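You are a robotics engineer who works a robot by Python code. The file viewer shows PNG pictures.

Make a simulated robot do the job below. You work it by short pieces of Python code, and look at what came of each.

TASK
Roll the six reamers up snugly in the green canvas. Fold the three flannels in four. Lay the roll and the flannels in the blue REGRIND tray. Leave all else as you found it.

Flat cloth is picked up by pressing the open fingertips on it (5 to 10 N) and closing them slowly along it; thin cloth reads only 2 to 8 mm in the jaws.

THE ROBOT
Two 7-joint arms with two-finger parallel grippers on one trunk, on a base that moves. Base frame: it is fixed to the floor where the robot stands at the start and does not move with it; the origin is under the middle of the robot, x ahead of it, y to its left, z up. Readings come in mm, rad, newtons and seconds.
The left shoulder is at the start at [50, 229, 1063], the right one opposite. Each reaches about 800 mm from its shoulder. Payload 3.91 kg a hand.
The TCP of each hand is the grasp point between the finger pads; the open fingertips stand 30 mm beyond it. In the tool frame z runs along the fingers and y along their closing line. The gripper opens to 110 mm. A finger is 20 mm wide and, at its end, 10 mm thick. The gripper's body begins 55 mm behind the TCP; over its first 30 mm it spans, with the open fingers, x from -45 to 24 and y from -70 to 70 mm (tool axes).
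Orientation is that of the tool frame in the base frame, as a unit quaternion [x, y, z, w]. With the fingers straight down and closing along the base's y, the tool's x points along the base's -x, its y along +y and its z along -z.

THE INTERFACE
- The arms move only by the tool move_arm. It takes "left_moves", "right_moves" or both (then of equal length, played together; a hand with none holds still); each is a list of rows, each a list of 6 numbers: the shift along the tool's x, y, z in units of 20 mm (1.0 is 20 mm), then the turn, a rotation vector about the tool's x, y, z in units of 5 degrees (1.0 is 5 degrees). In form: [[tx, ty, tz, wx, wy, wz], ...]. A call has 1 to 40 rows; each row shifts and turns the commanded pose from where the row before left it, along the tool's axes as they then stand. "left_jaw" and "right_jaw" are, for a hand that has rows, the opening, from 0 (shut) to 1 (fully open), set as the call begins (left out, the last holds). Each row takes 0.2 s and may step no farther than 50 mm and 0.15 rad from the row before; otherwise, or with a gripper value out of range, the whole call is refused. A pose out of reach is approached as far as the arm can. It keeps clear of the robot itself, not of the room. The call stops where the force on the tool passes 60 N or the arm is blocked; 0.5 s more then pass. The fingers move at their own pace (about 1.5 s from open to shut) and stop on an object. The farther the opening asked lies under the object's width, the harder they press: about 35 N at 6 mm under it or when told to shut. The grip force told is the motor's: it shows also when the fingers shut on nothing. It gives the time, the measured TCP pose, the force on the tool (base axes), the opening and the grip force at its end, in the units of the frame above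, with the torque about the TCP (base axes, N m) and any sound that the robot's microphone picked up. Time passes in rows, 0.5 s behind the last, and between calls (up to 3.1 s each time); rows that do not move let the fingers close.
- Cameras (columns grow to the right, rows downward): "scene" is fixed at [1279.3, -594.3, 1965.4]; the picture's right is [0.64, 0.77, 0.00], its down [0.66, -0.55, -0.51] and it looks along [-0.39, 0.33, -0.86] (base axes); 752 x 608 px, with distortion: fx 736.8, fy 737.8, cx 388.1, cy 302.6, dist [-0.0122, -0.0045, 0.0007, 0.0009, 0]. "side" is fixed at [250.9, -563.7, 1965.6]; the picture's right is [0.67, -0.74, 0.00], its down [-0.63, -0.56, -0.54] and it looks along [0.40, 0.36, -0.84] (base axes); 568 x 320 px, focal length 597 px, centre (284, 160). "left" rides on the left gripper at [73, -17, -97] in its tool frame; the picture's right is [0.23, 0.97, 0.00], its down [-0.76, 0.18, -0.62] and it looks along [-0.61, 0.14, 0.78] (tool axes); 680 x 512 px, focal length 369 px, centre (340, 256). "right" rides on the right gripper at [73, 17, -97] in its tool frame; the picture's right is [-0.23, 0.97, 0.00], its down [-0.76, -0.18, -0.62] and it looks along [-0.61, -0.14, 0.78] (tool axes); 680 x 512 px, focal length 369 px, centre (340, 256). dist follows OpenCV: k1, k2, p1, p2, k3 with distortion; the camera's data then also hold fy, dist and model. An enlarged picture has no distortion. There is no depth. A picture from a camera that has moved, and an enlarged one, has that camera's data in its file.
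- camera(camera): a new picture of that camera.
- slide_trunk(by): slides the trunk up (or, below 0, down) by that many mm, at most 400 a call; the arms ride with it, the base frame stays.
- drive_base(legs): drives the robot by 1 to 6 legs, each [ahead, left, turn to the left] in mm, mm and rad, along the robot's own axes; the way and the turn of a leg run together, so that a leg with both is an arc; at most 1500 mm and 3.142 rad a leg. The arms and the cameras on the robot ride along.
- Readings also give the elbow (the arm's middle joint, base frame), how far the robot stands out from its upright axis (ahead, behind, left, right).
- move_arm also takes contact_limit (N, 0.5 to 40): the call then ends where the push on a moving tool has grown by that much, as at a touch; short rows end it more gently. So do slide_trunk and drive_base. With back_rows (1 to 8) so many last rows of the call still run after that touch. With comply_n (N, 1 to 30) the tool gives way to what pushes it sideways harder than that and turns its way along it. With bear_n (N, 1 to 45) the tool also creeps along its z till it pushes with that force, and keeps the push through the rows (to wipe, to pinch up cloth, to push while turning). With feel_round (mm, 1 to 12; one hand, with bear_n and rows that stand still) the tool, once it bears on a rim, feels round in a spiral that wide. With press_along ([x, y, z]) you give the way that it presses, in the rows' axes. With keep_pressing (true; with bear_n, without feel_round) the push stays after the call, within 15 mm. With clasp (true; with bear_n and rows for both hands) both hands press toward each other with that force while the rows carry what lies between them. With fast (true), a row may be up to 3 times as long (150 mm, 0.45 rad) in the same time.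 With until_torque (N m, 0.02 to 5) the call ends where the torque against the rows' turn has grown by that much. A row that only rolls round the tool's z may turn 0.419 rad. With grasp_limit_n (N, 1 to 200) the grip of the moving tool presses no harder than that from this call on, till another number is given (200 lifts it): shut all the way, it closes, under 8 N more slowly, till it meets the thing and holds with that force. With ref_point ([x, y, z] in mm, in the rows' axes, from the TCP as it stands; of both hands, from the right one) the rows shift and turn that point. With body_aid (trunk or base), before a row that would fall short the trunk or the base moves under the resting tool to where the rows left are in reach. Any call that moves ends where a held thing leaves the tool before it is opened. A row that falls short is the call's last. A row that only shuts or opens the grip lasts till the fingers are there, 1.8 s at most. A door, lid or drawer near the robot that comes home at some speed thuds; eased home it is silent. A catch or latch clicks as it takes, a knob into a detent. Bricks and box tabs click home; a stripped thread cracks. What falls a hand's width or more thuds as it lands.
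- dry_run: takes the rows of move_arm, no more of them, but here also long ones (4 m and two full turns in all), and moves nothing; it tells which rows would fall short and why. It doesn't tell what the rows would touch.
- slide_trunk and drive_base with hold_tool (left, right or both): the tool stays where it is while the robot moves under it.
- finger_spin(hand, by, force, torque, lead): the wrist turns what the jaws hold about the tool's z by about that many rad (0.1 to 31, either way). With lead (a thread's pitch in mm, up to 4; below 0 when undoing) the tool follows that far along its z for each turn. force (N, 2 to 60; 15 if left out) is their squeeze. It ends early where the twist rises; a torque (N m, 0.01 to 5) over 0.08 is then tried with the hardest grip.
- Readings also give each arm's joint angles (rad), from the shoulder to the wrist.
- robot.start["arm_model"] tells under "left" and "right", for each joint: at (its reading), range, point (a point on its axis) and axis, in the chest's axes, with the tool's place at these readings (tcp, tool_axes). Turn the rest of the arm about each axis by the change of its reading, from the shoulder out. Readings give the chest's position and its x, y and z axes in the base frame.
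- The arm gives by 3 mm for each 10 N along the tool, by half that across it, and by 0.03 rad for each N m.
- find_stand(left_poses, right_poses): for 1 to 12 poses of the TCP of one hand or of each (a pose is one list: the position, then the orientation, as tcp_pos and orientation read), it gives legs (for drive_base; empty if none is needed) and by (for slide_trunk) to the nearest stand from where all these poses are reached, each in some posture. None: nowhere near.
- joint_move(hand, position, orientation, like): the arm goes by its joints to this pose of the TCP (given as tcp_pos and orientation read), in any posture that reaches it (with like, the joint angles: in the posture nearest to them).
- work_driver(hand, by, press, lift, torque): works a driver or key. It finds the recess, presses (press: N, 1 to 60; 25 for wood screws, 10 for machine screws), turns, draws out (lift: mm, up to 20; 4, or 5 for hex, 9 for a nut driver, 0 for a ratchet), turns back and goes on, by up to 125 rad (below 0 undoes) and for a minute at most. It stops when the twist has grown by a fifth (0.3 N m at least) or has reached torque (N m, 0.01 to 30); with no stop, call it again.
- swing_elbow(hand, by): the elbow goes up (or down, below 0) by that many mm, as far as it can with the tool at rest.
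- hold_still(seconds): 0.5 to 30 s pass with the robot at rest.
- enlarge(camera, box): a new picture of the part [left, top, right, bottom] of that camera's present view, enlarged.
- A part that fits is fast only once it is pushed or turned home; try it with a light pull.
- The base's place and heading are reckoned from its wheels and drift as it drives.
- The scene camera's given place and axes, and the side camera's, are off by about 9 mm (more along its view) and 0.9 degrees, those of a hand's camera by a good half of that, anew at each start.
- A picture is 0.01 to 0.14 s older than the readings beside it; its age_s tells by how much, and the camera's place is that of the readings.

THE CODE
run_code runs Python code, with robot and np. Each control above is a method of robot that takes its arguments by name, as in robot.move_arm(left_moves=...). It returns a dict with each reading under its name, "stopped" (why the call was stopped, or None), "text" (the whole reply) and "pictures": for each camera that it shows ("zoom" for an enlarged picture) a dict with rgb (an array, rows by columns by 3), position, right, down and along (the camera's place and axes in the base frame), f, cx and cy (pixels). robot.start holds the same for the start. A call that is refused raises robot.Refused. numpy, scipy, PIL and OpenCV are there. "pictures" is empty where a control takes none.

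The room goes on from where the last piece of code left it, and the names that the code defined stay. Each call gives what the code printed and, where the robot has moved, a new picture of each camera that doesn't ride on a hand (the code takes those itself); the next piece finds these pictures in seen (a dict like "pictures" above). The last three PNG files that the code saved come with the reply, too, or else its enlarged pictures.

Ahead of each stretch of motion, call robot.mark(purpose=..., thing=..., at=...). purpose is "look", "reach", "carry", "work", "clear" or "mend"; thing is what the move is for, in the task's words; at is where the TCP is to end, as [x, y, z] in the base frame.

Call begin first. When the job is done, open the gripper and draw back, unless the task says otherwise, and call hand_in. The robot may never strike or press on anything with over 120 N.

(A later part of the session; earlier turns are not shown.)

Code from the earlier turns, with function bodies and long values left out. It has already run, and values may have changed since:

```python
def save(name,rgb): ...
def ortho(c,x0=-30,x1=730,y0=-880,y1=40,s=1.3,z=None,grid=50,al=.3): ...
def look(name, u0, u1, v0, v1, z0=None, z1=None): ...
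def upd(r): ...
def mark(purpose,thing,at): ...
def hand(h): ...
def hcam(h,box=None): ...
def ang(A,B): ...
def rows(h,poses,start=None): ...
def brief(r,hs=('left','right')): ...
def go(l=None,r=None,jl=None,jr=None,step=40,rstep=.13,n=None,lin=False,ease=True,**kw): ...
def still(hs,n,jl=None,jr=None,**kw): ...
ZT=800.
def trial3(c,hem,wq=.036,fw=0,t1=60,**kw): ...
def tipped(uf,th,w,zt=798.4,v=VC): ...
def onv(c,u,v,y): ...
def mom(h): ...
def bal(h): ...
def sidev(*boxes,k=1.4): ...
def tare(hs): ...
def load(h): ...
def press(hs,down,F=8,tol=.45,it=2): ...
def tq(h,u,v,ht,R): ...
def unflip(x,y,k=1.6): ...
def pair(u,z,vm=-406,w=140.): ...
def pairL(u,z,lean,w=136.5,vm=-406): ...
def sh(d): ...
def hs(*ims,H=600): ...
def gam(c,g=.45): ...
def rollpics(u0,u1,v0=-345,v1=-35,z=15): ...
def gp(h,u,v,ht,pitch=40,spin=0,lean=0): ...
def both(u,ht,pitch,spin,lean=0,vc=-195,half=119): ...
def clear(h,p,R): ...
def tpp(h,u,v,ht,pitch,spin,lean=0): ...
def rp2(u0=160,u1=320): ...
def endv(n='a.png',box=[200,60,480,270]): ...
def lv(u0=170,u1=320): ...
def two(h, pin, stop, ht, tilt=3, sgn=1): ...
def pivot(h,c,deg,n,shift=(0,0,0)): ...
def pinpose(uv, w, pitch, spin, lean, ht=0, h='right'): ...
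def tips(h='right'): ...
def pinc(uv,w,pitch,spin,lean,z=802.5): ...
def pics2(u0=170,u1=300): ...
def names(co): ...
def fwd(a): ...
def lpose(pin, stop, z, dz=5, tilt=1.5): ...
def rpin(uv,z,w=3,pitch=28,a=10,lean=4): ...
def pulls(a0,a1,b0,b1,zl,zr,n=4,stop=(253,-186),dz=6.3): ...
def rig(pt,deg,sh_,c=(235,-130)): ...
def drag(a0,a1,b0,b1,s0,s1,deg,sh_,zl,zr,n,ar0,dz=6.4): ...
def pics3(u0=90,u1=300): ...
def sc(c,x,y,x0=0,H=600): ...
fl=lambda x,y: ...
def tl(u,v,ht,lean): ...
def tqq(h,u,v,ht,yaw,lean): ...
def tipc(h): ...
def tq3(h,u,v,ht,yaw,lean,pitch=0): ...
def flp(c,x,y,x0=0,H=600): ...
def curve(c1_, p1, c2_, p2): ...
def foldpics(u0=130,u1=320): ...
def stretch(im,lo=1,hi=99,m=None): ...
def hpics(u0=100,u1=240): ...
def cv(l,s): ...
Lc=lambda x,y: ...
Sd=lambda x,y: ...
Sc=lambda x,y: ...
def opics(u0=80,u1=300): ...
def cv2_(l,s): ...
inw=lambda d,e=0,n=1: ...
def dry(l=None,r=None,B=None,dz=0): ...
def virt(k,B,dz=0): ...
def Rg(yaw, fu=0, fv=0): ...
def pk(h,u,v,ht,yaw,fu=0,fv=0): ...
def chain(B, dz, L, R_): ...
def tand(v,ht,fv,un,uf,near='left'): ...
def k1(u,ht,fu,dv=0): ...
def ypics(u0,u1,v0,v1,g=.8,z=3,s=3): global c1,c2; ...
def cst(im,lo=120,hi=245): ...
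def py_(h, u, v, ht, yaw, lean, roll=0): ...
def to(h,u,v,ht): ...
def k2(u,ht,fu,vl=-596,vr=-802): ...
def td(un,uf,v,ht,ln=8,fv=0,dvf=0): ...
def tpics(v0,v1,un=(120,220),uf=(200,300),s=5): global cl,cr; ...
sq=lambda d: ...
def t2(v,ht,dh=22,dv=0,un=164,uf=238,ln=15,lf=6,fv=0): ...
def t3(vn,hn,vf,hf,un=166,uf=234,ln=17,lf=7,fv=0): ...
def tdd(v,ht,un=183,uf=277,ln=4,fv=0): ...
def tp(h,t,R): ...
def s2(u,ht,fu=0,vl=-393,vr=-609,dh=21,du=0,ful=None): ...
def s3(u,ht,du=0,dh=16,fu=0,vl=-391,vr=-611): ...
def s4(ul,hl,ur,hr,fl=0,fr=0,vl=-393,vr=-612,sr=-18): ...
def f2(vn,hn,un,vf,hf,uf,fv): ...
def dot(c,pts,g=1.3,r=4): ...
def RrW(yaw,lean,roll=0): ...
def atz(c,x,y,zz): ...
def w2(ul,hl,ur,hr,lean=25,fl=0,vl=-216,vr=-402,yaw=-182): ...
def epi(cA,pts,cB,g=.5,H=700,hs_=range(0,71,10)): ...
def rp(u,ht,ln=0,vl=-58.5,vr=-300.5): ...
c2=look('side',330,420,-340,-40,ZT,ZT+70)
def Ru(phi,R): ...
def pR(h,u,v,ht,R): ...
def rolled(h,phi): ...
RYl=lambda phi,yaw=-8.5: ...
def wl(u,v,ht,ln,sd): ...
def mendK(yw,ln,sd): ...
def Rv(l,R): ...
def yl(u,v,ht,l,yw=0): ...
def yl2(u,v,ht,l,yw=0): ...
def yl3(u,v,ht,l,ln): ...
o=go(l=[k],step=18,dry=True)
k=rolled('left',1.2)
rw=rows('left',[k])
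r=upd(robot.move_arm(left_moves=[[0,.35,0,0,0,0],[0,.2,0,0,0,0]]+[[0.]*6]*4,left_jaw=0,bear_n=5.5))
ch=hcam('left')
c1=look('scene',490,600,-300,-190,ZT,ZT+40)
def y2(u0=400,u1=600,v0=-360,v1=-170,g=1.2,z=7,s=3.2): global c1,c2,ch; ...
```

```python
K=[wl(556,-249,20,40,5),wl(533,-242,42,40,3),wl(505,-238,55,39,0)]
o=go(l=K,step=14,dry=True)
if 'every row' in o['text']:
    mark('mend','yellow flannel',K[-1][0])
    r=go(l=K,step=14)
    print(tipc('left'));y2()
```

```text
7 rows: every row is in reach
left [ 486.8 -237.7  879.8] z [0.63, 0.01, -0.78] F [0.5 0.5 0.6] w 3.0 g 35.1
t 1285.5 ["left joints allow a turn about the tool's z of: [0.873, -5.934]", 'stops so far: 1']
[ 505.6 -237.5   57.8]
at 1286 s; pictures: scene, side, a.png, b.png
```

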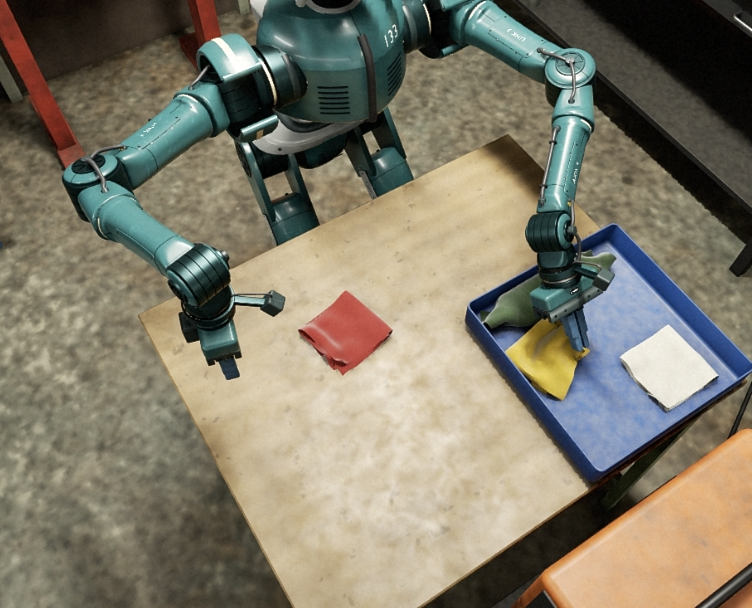

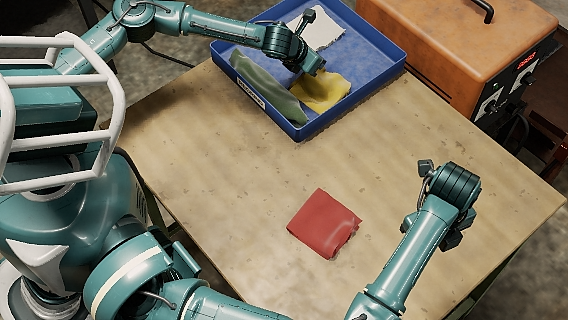

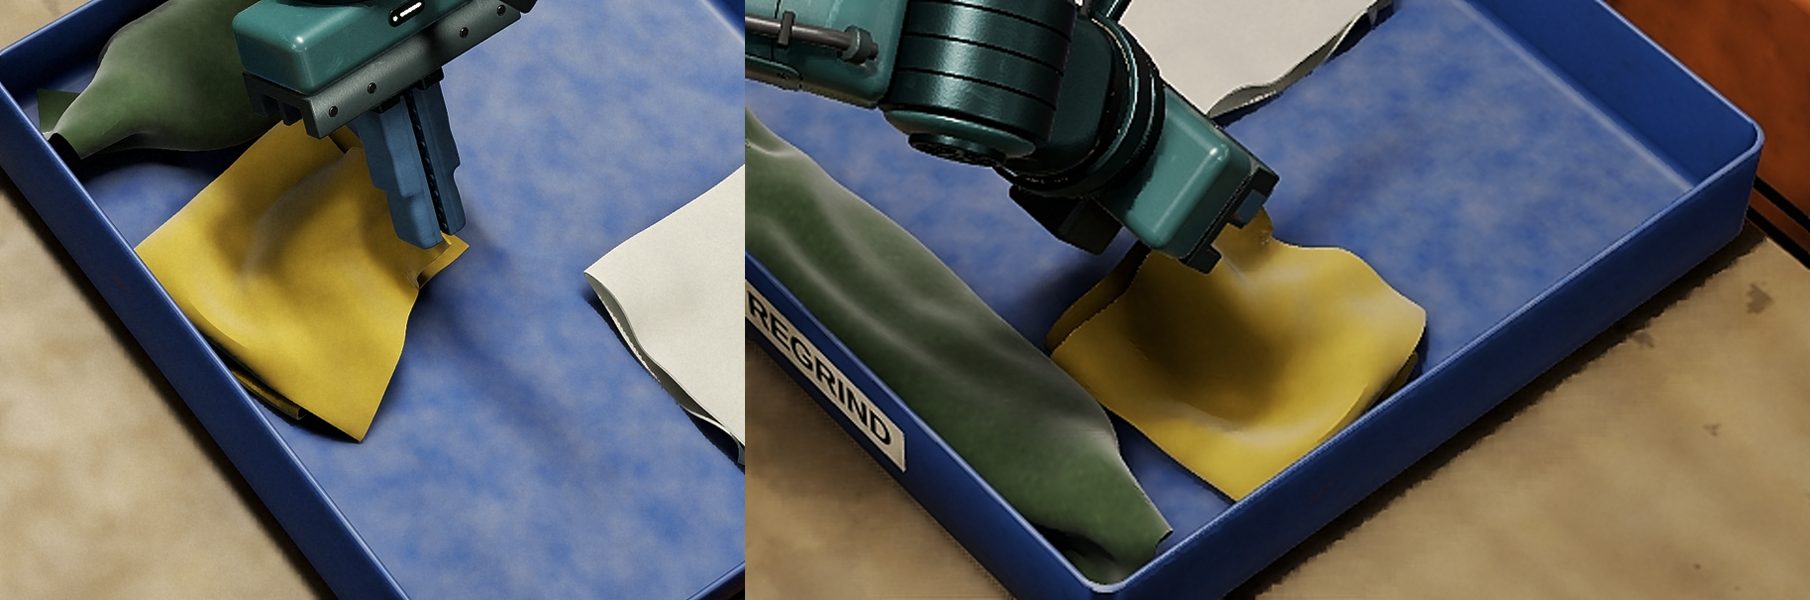

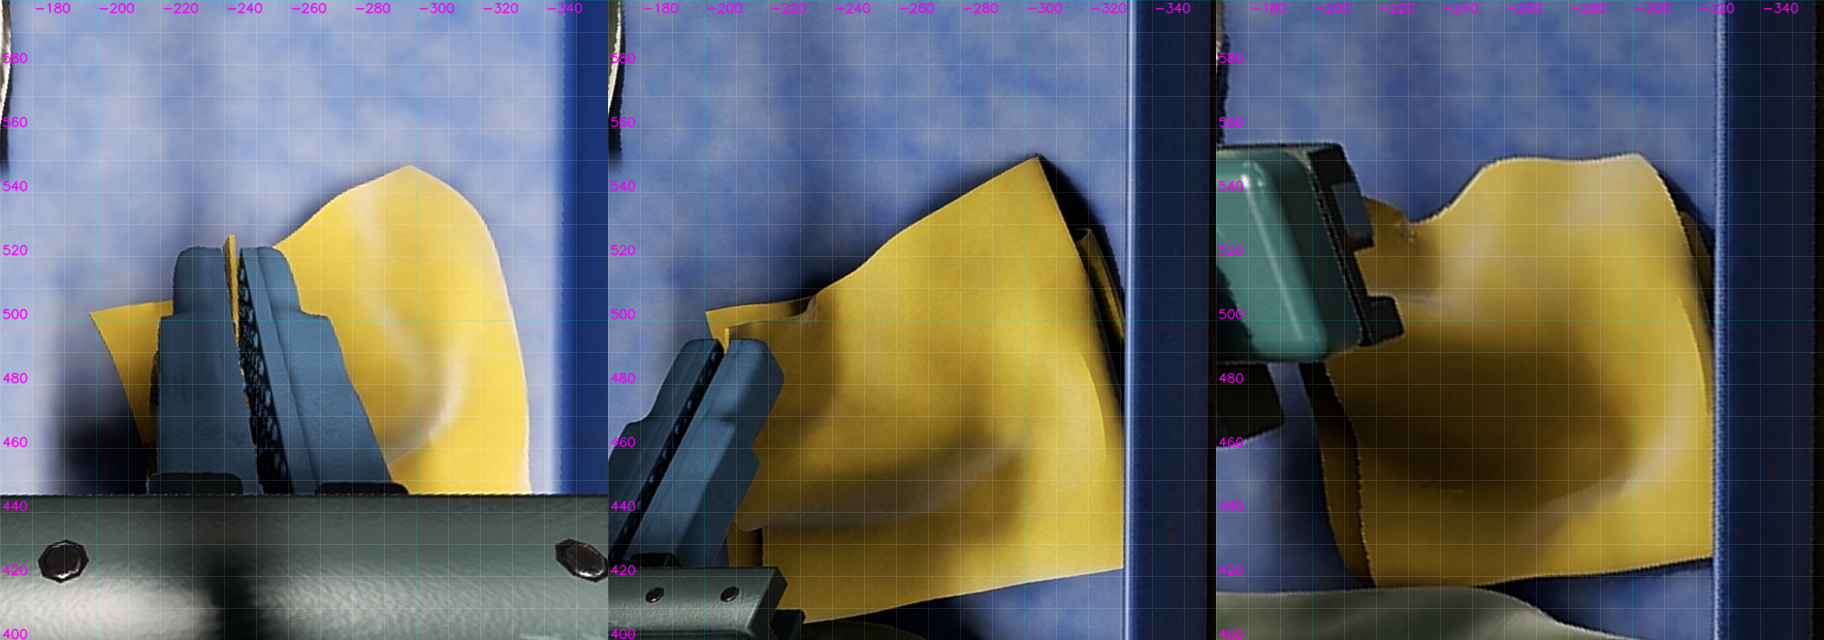

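```python
K=[wl(497,-238,80,44,0),wl(470,-238,103,50,0),wl(440,-238,110,54,0)]
o=go(l=K,step=16,dry=True)
if 'every row' in o['text']:
    mark('mend','yellow flannel',K[-1][0])
    r=go(l=K,step=16)
    print(tipc('left'));y2(380,580)
```

```text
7 rows: every row is in reach
left [ 415.8 -238.2  933.8] z [0.81, -0.0, -0.59] F [0.3 0.1 0.7] w 3.0 g 34.9
t 1287.5 ["left joints allow a turn about the tool's z of: [1.92, -5.934]", 'stops so far: 1']
[ 440.  -238.3  117.5]
at 1288 s; pictures: scene, side, a.png, b.png
```

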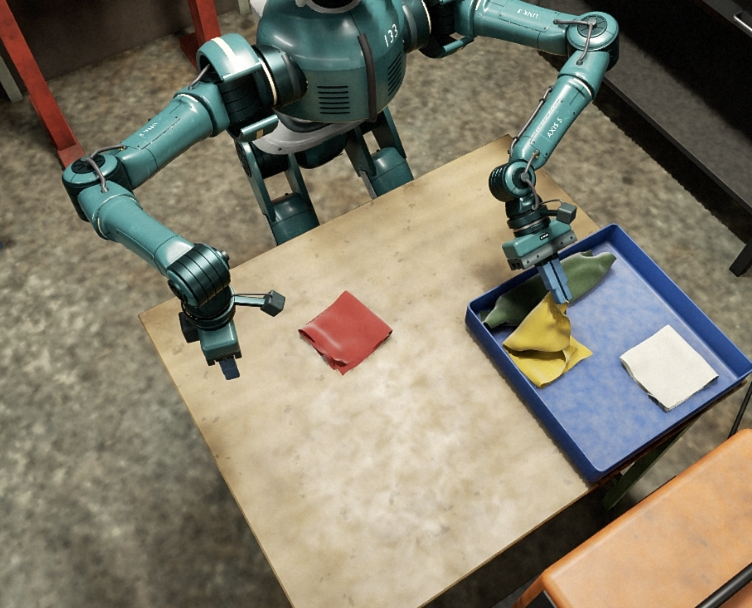

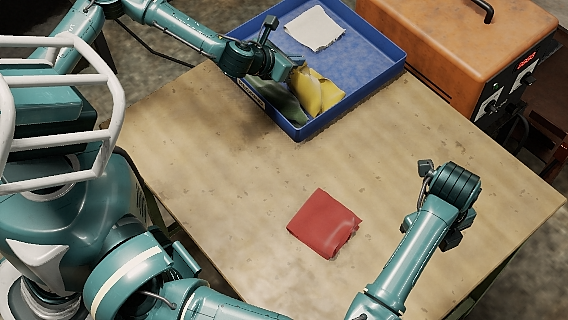

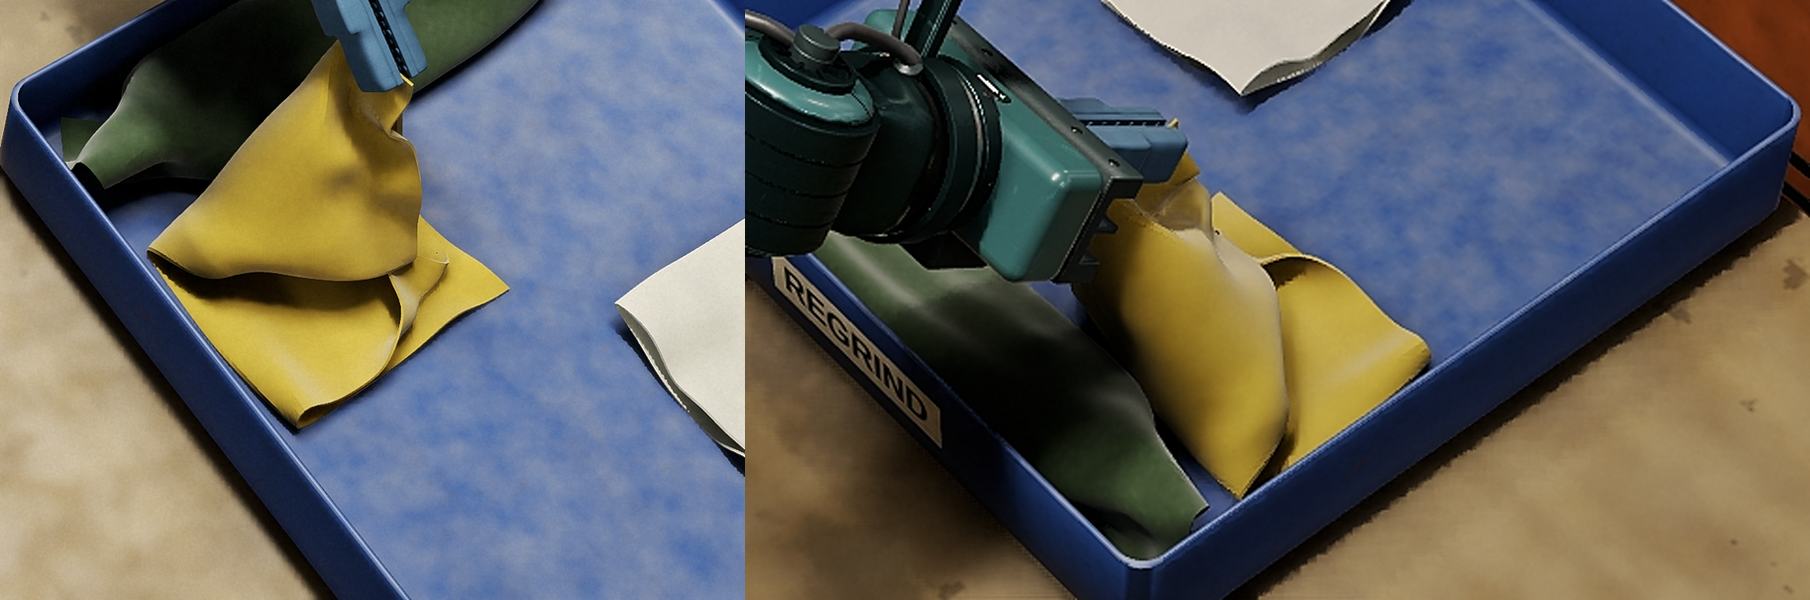

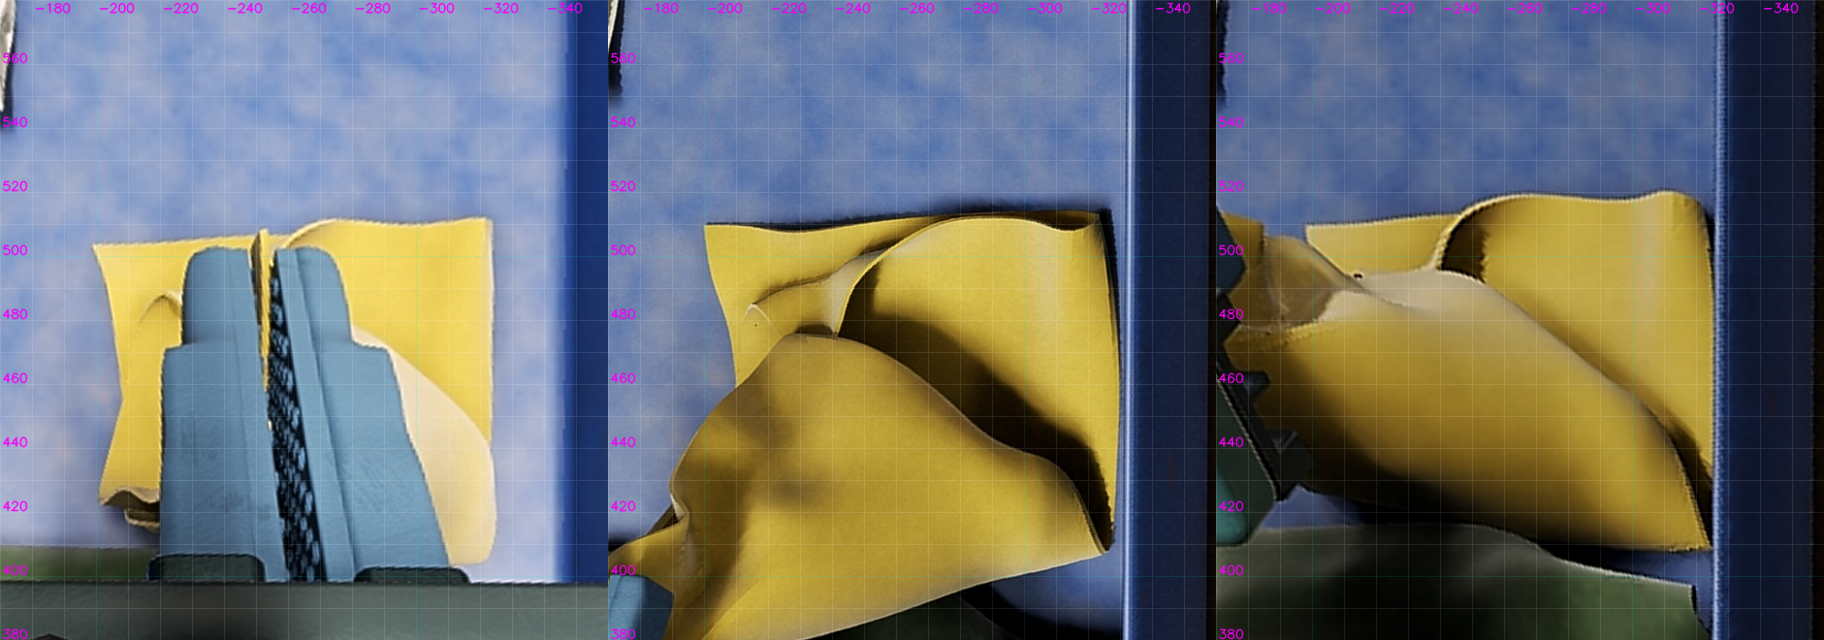

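```python
z1=look('scene',440,525,-290,-190,ZT,ZT+25)
z2=look('side',440,525,-290,-190,ZT,ZT+25)
save('a.png',hs(gam(z1,1.3),gam(z2,1.3),H=700))
z3=hcam('left',[230,130,530,380])
save('b.png',hs(gam(z3,1.8),H=900))
```

```text
at 1288 s; pictures: b.png
```

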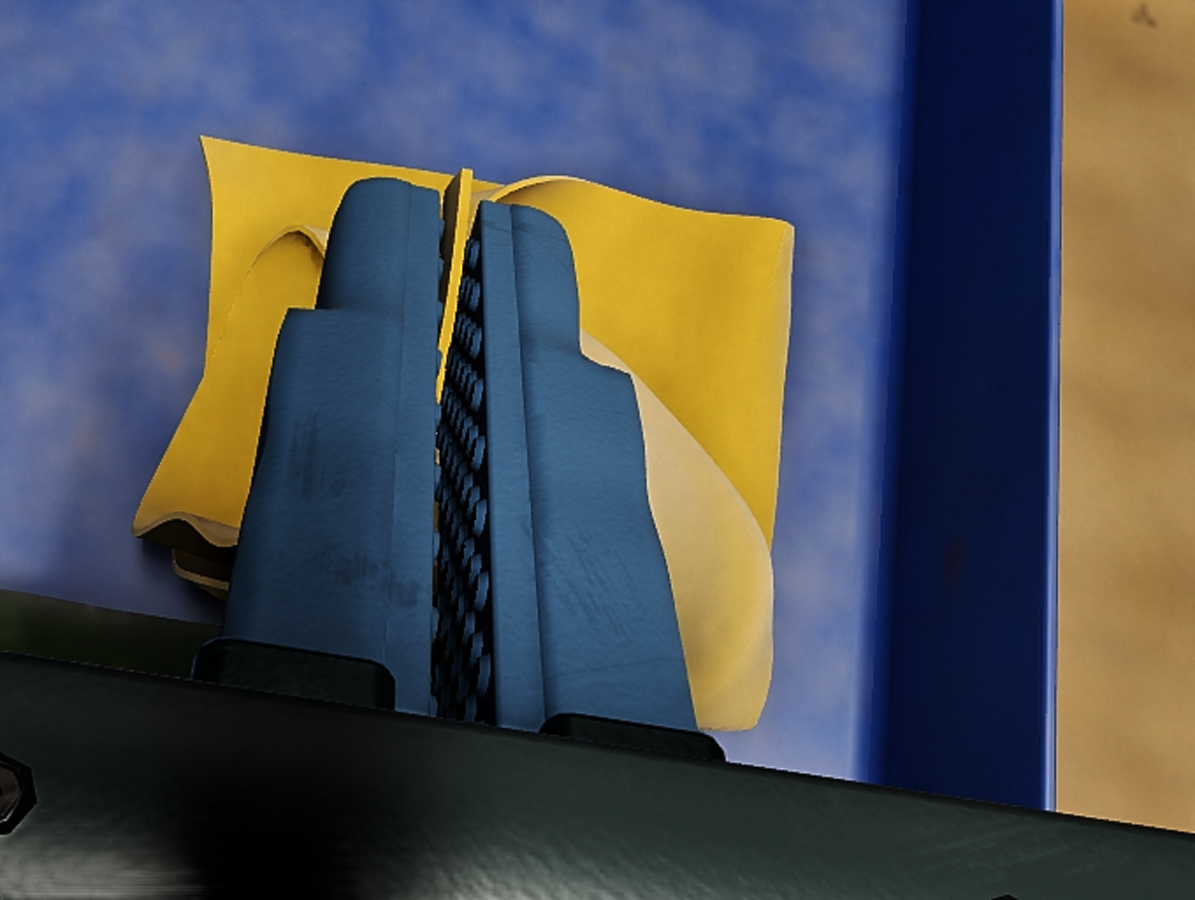

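```python
save('c.png',hs(gam(z1,1.3),gam(z2,1.3),H=700))
print(z1['rgb'].shape,z2['rgb'].shape)
```

```text
(605, 752, 3) (320, 568, 3)
at 1288 s; pictures: none, as the robot has not moved
```

```python
save('a.png',hs(gam(z1,1.3),H=900));save('b.png',hs(gam(z2,1.3),H=700))
```

```text
at 1288 s; pictures: a.png, b.png
```

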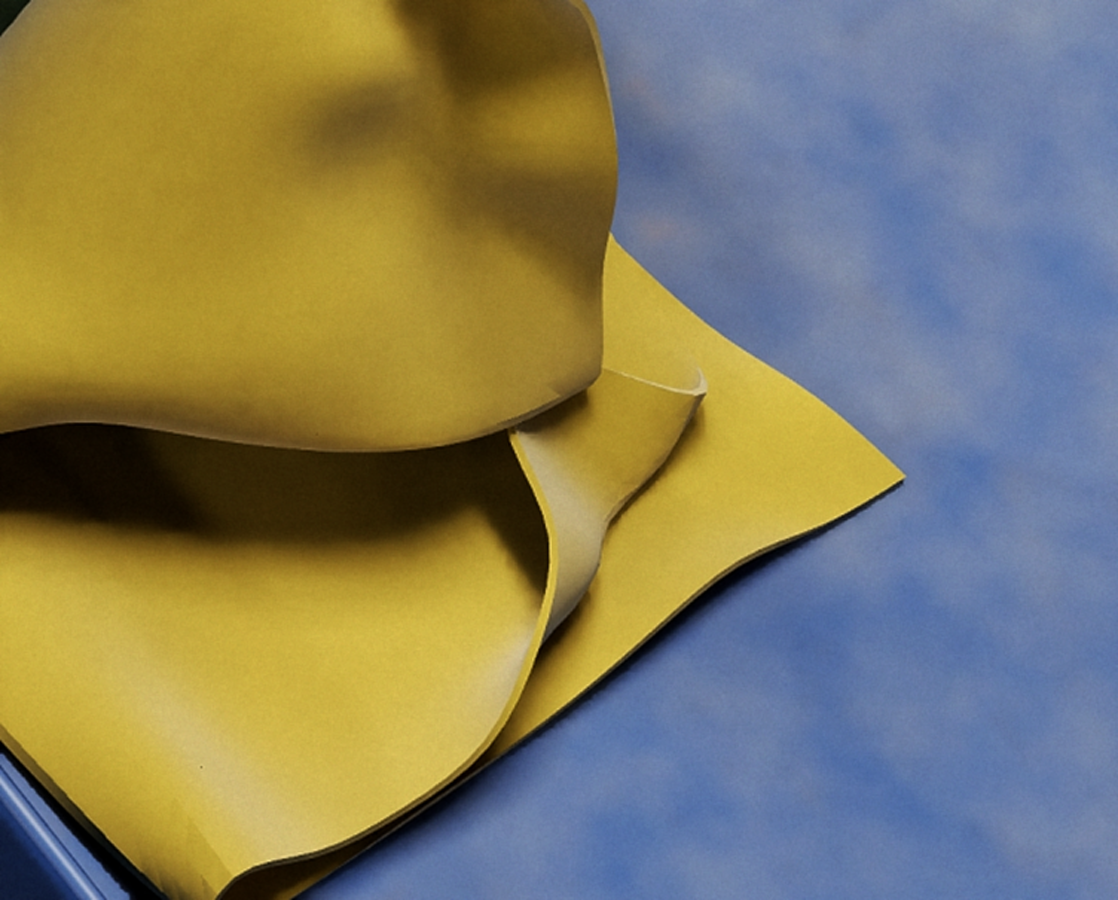

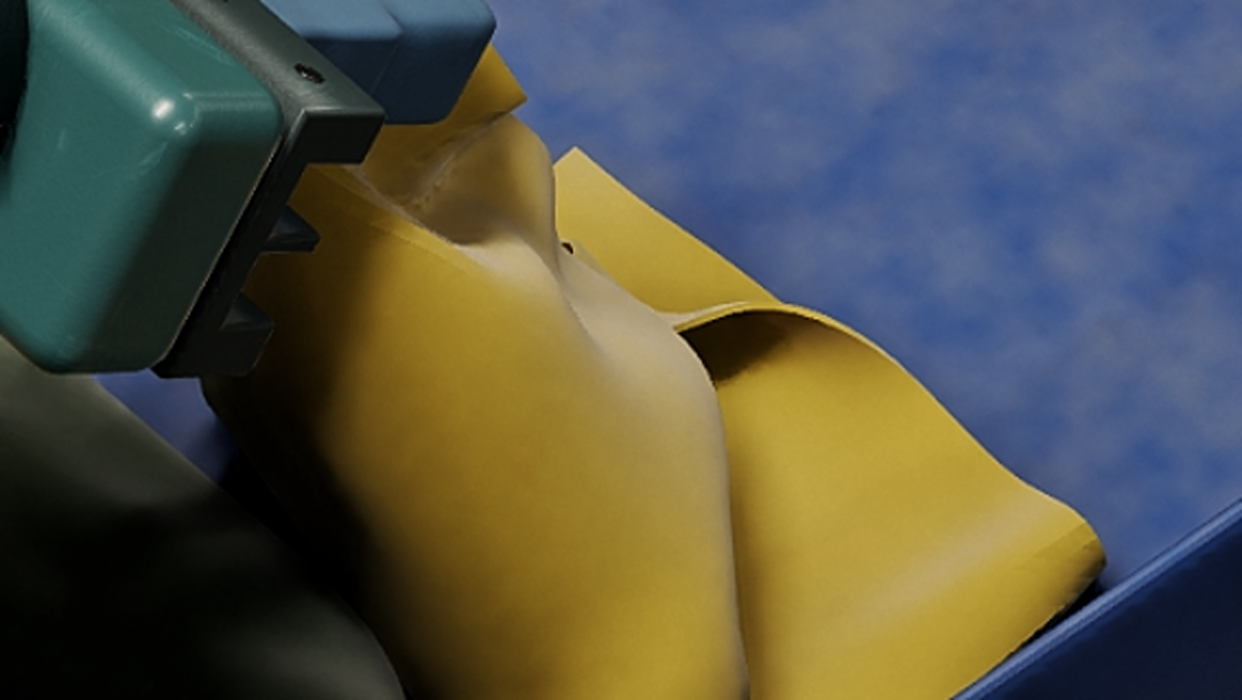

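```python
K=[wl(455,-242,128,54,0)]
o=go(l=K,step=10,dry=True)
if 'every row' in o['text']:
    mark('mend','yellow flannel',K[-1][0])
    r=go(l=K,step=10,post=1)
    print(tipc('left'));y2(380,580)
```

```text
3 rows: every row is in reach
left [ 430.2 -242.1  951.3] z [0.81, -0.01, -0.59] F [0.2 0.2 0.4] w 3.0 g 34.9
t 1288.6 ["left joints allow a turn about the tool's z of: [1.745, -5.934]", 'stops so far: 1']
[ 454.4 -242.3  135.1]
at 1289 s; pictures: scene, side, a.png, b.png
```

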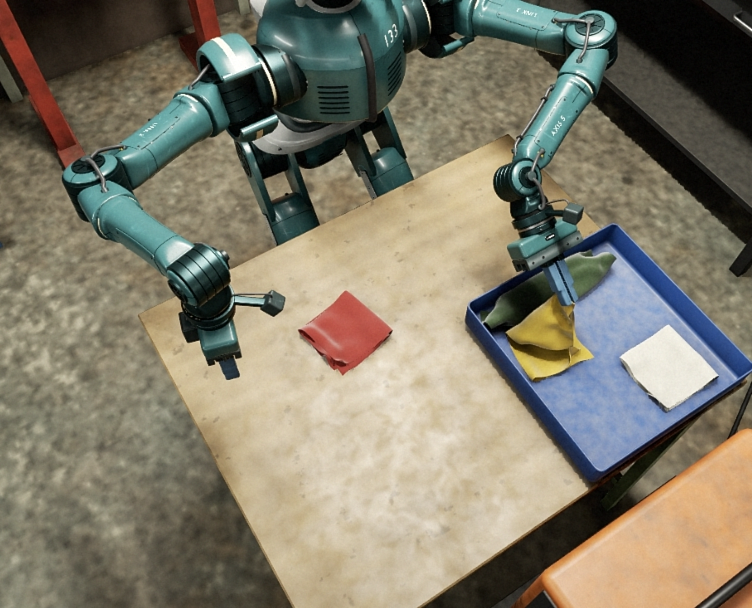

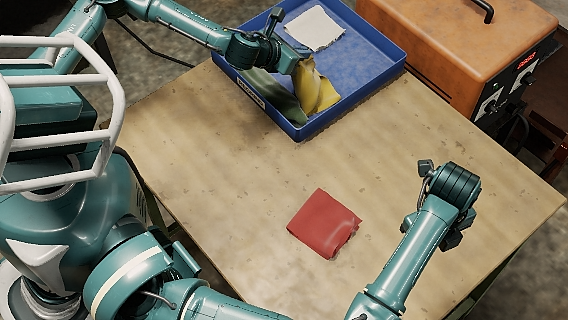

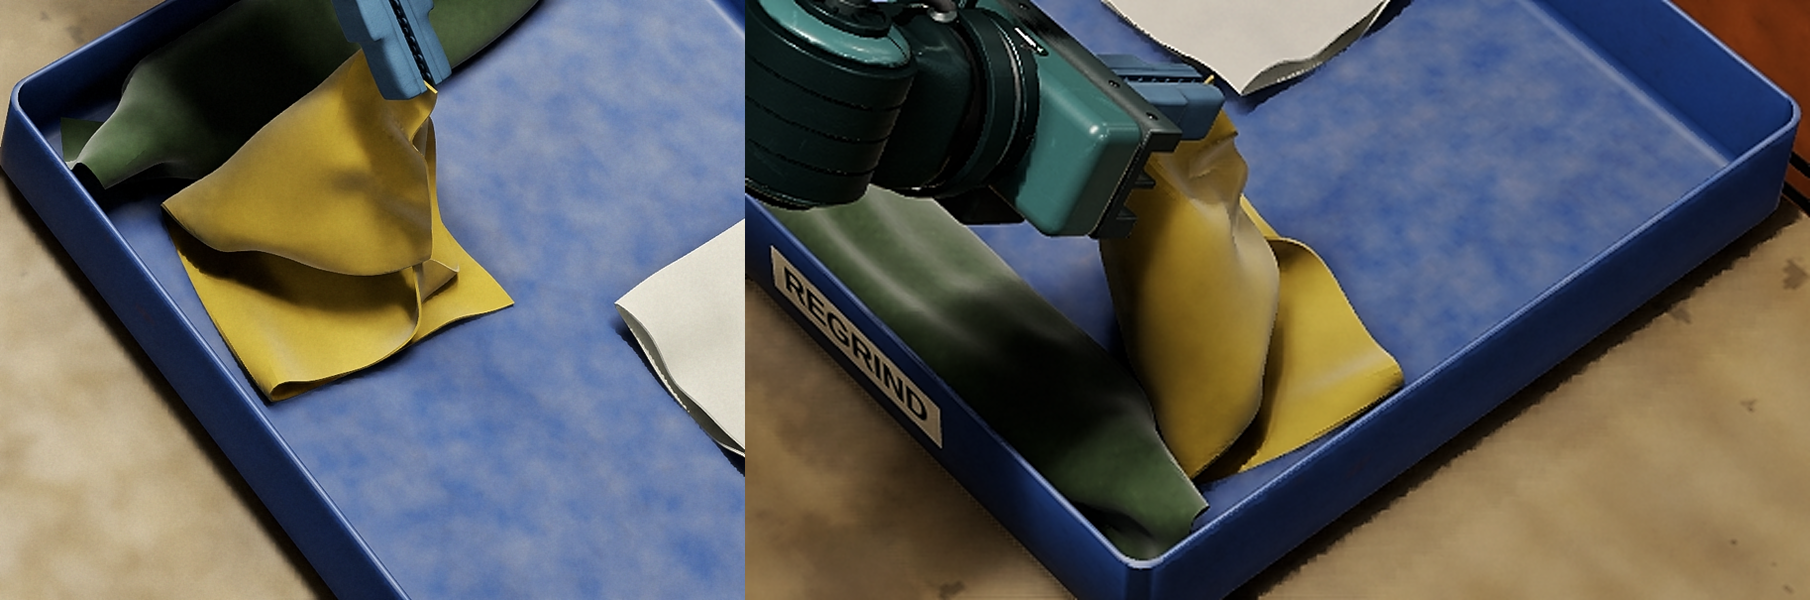

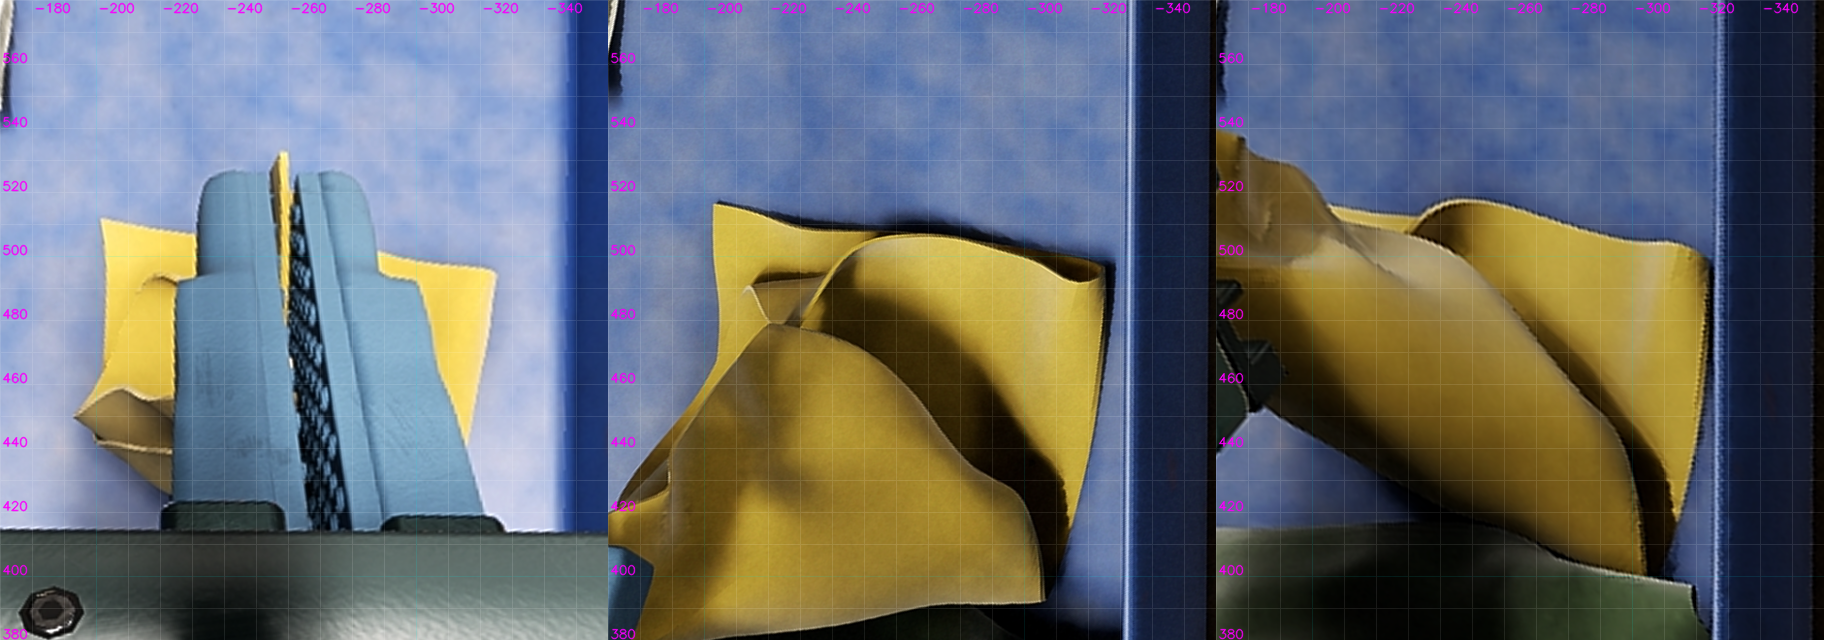

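```python
z1=look('scene',455,520,-270,-195,ZT,ZT+25)
z2=look('side',440,525,-290,-190,ZT,ZT+35)
z3=hcam('left',[230,150,480,340])
save('a.png',hs(gam(z1,1.0),H=900));save('b.png',hs(gam(z2,1.2),H=700));save('c.png',hs(gam(z3,1.6),H=800))
```

```text
at 1289 s; pictures: a.png, b.png, c.png
```

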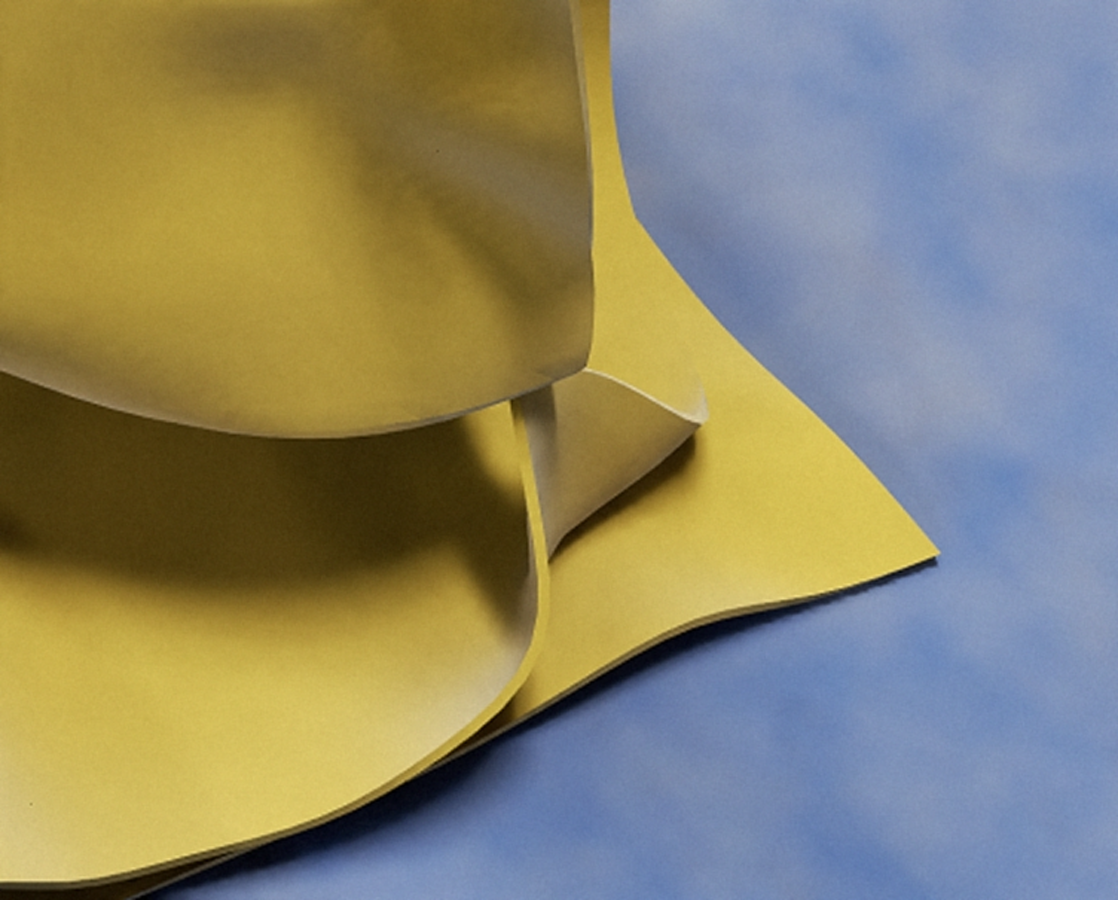

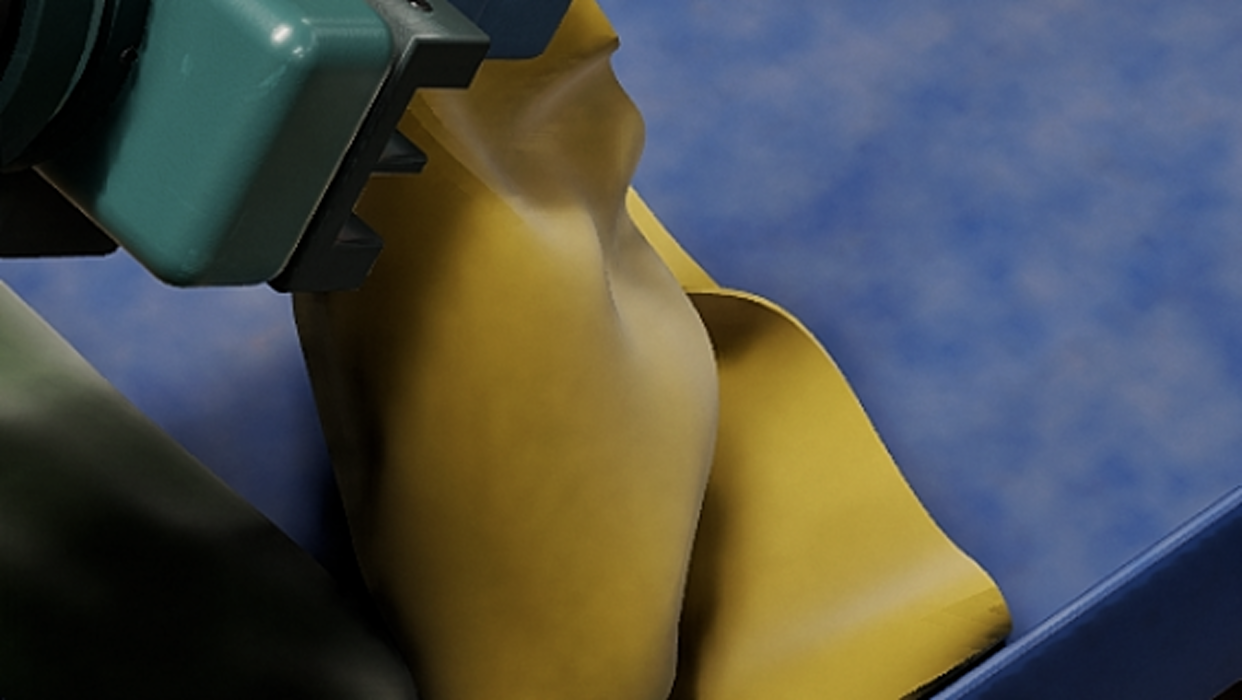

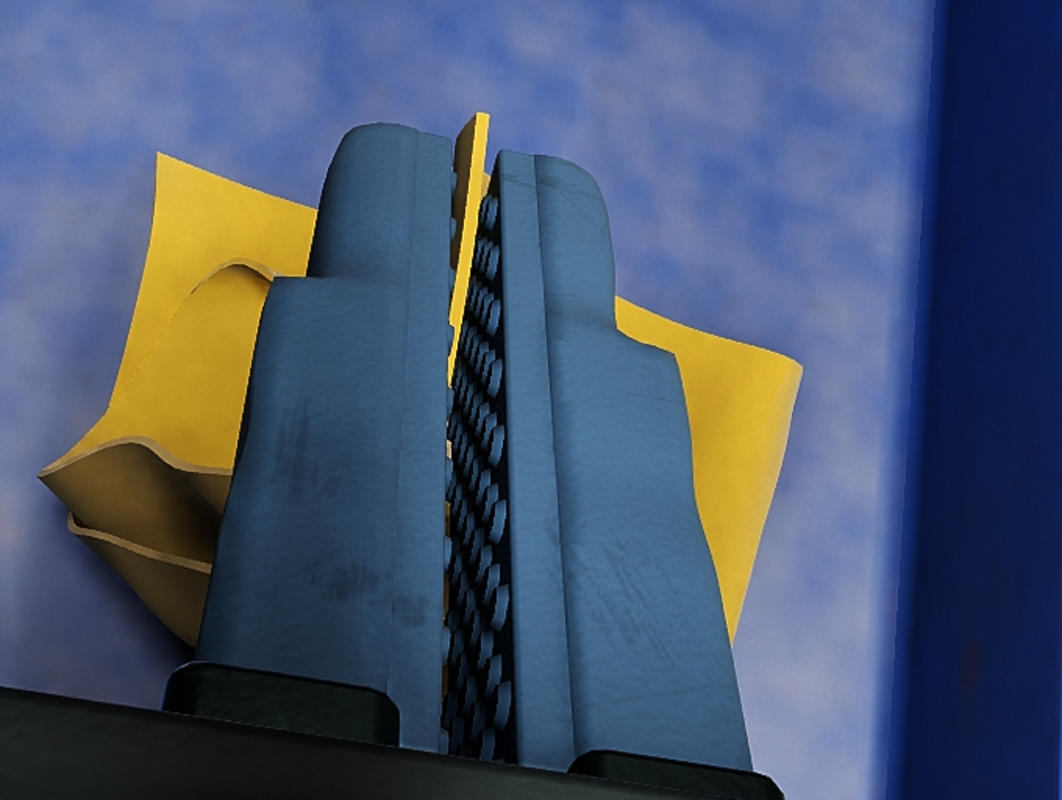

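```python
K=[wl(466,-248,142,54,0)]
o=go(l=K,step=10,dry=True)
if 'every row' in o['text']:
    mark('mend','yellow flannel',K[-1][0])
    r=go(l=K,step=10,post=1)
    print(tipc('left'));y2(380,580)
```

```text
3 rows: every row is in reach
left [ 442.  -248.9  965.1] z [0.81, 0.01, -0.59] F [0.2 0.  0.5] w 3.0 g 34.9
t 1289.8 ["left joints allow a turn about the tool's z of: [1.571, -5.934]", 'stops so far: 1']
[ 466.3 -248.7  148.9]
at 1290 s; pictures: scene, side, a.png, b.png
```

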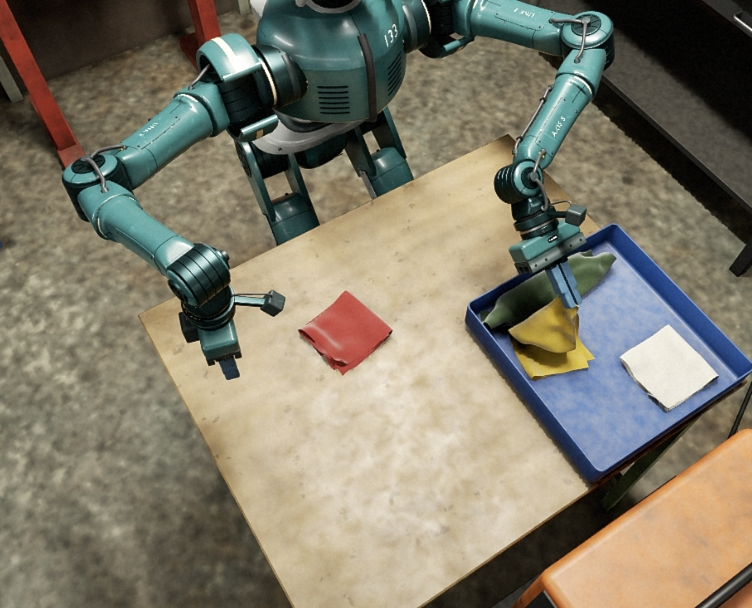

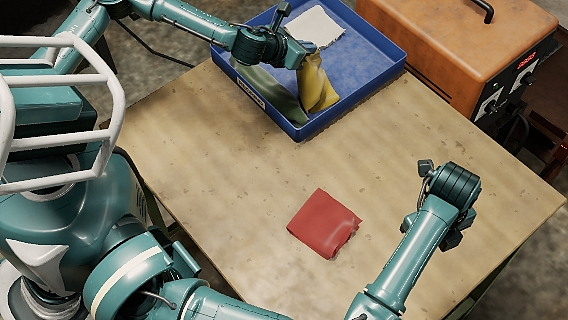

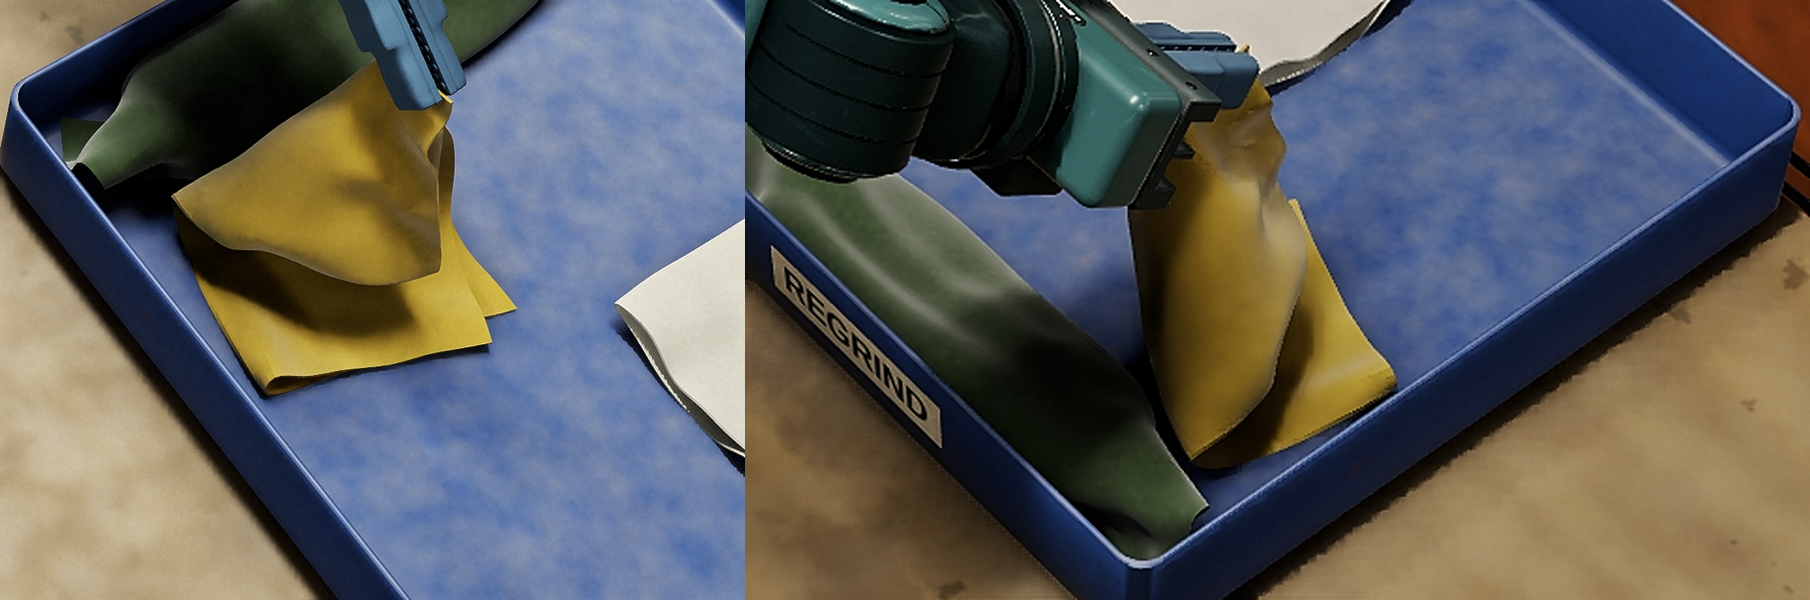

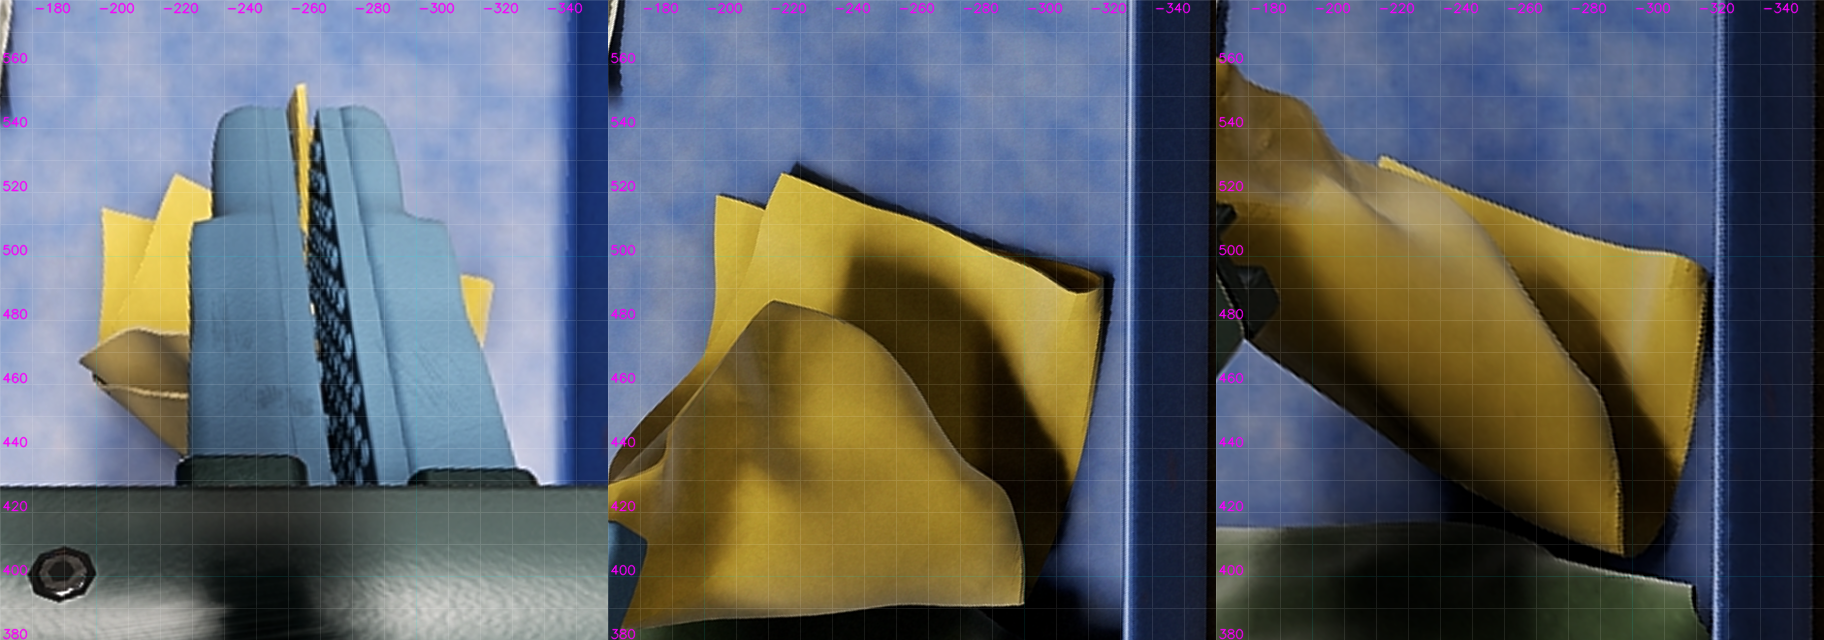

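```python
K=[wl(444,-236,120,54,0),wl(428,-226,100,54,0)]
o=go(l=K,step=12,dry=True)
if 'every row' in o['text']:
    mark('mend','yellow flannel',K[-1][0])
    r=go(l=K,step=12)
    print(tipc('left'));y2(380,580)
```

```text
6 rows: every row is in reach
left [ 403.9 -225.2  923.8] z [0.81, -0.0, -0.59] F [-0.   0.2  0.8] w 3.0 g 35.3
t 1291.5 ["left joints allow a turn about the tool's z of: [1.92, -5.934]", 'stops so far: 1']
[ 428.2 -225.2  107.6]
at 1292 s; pictures: scene, side, a.png, b.png
```

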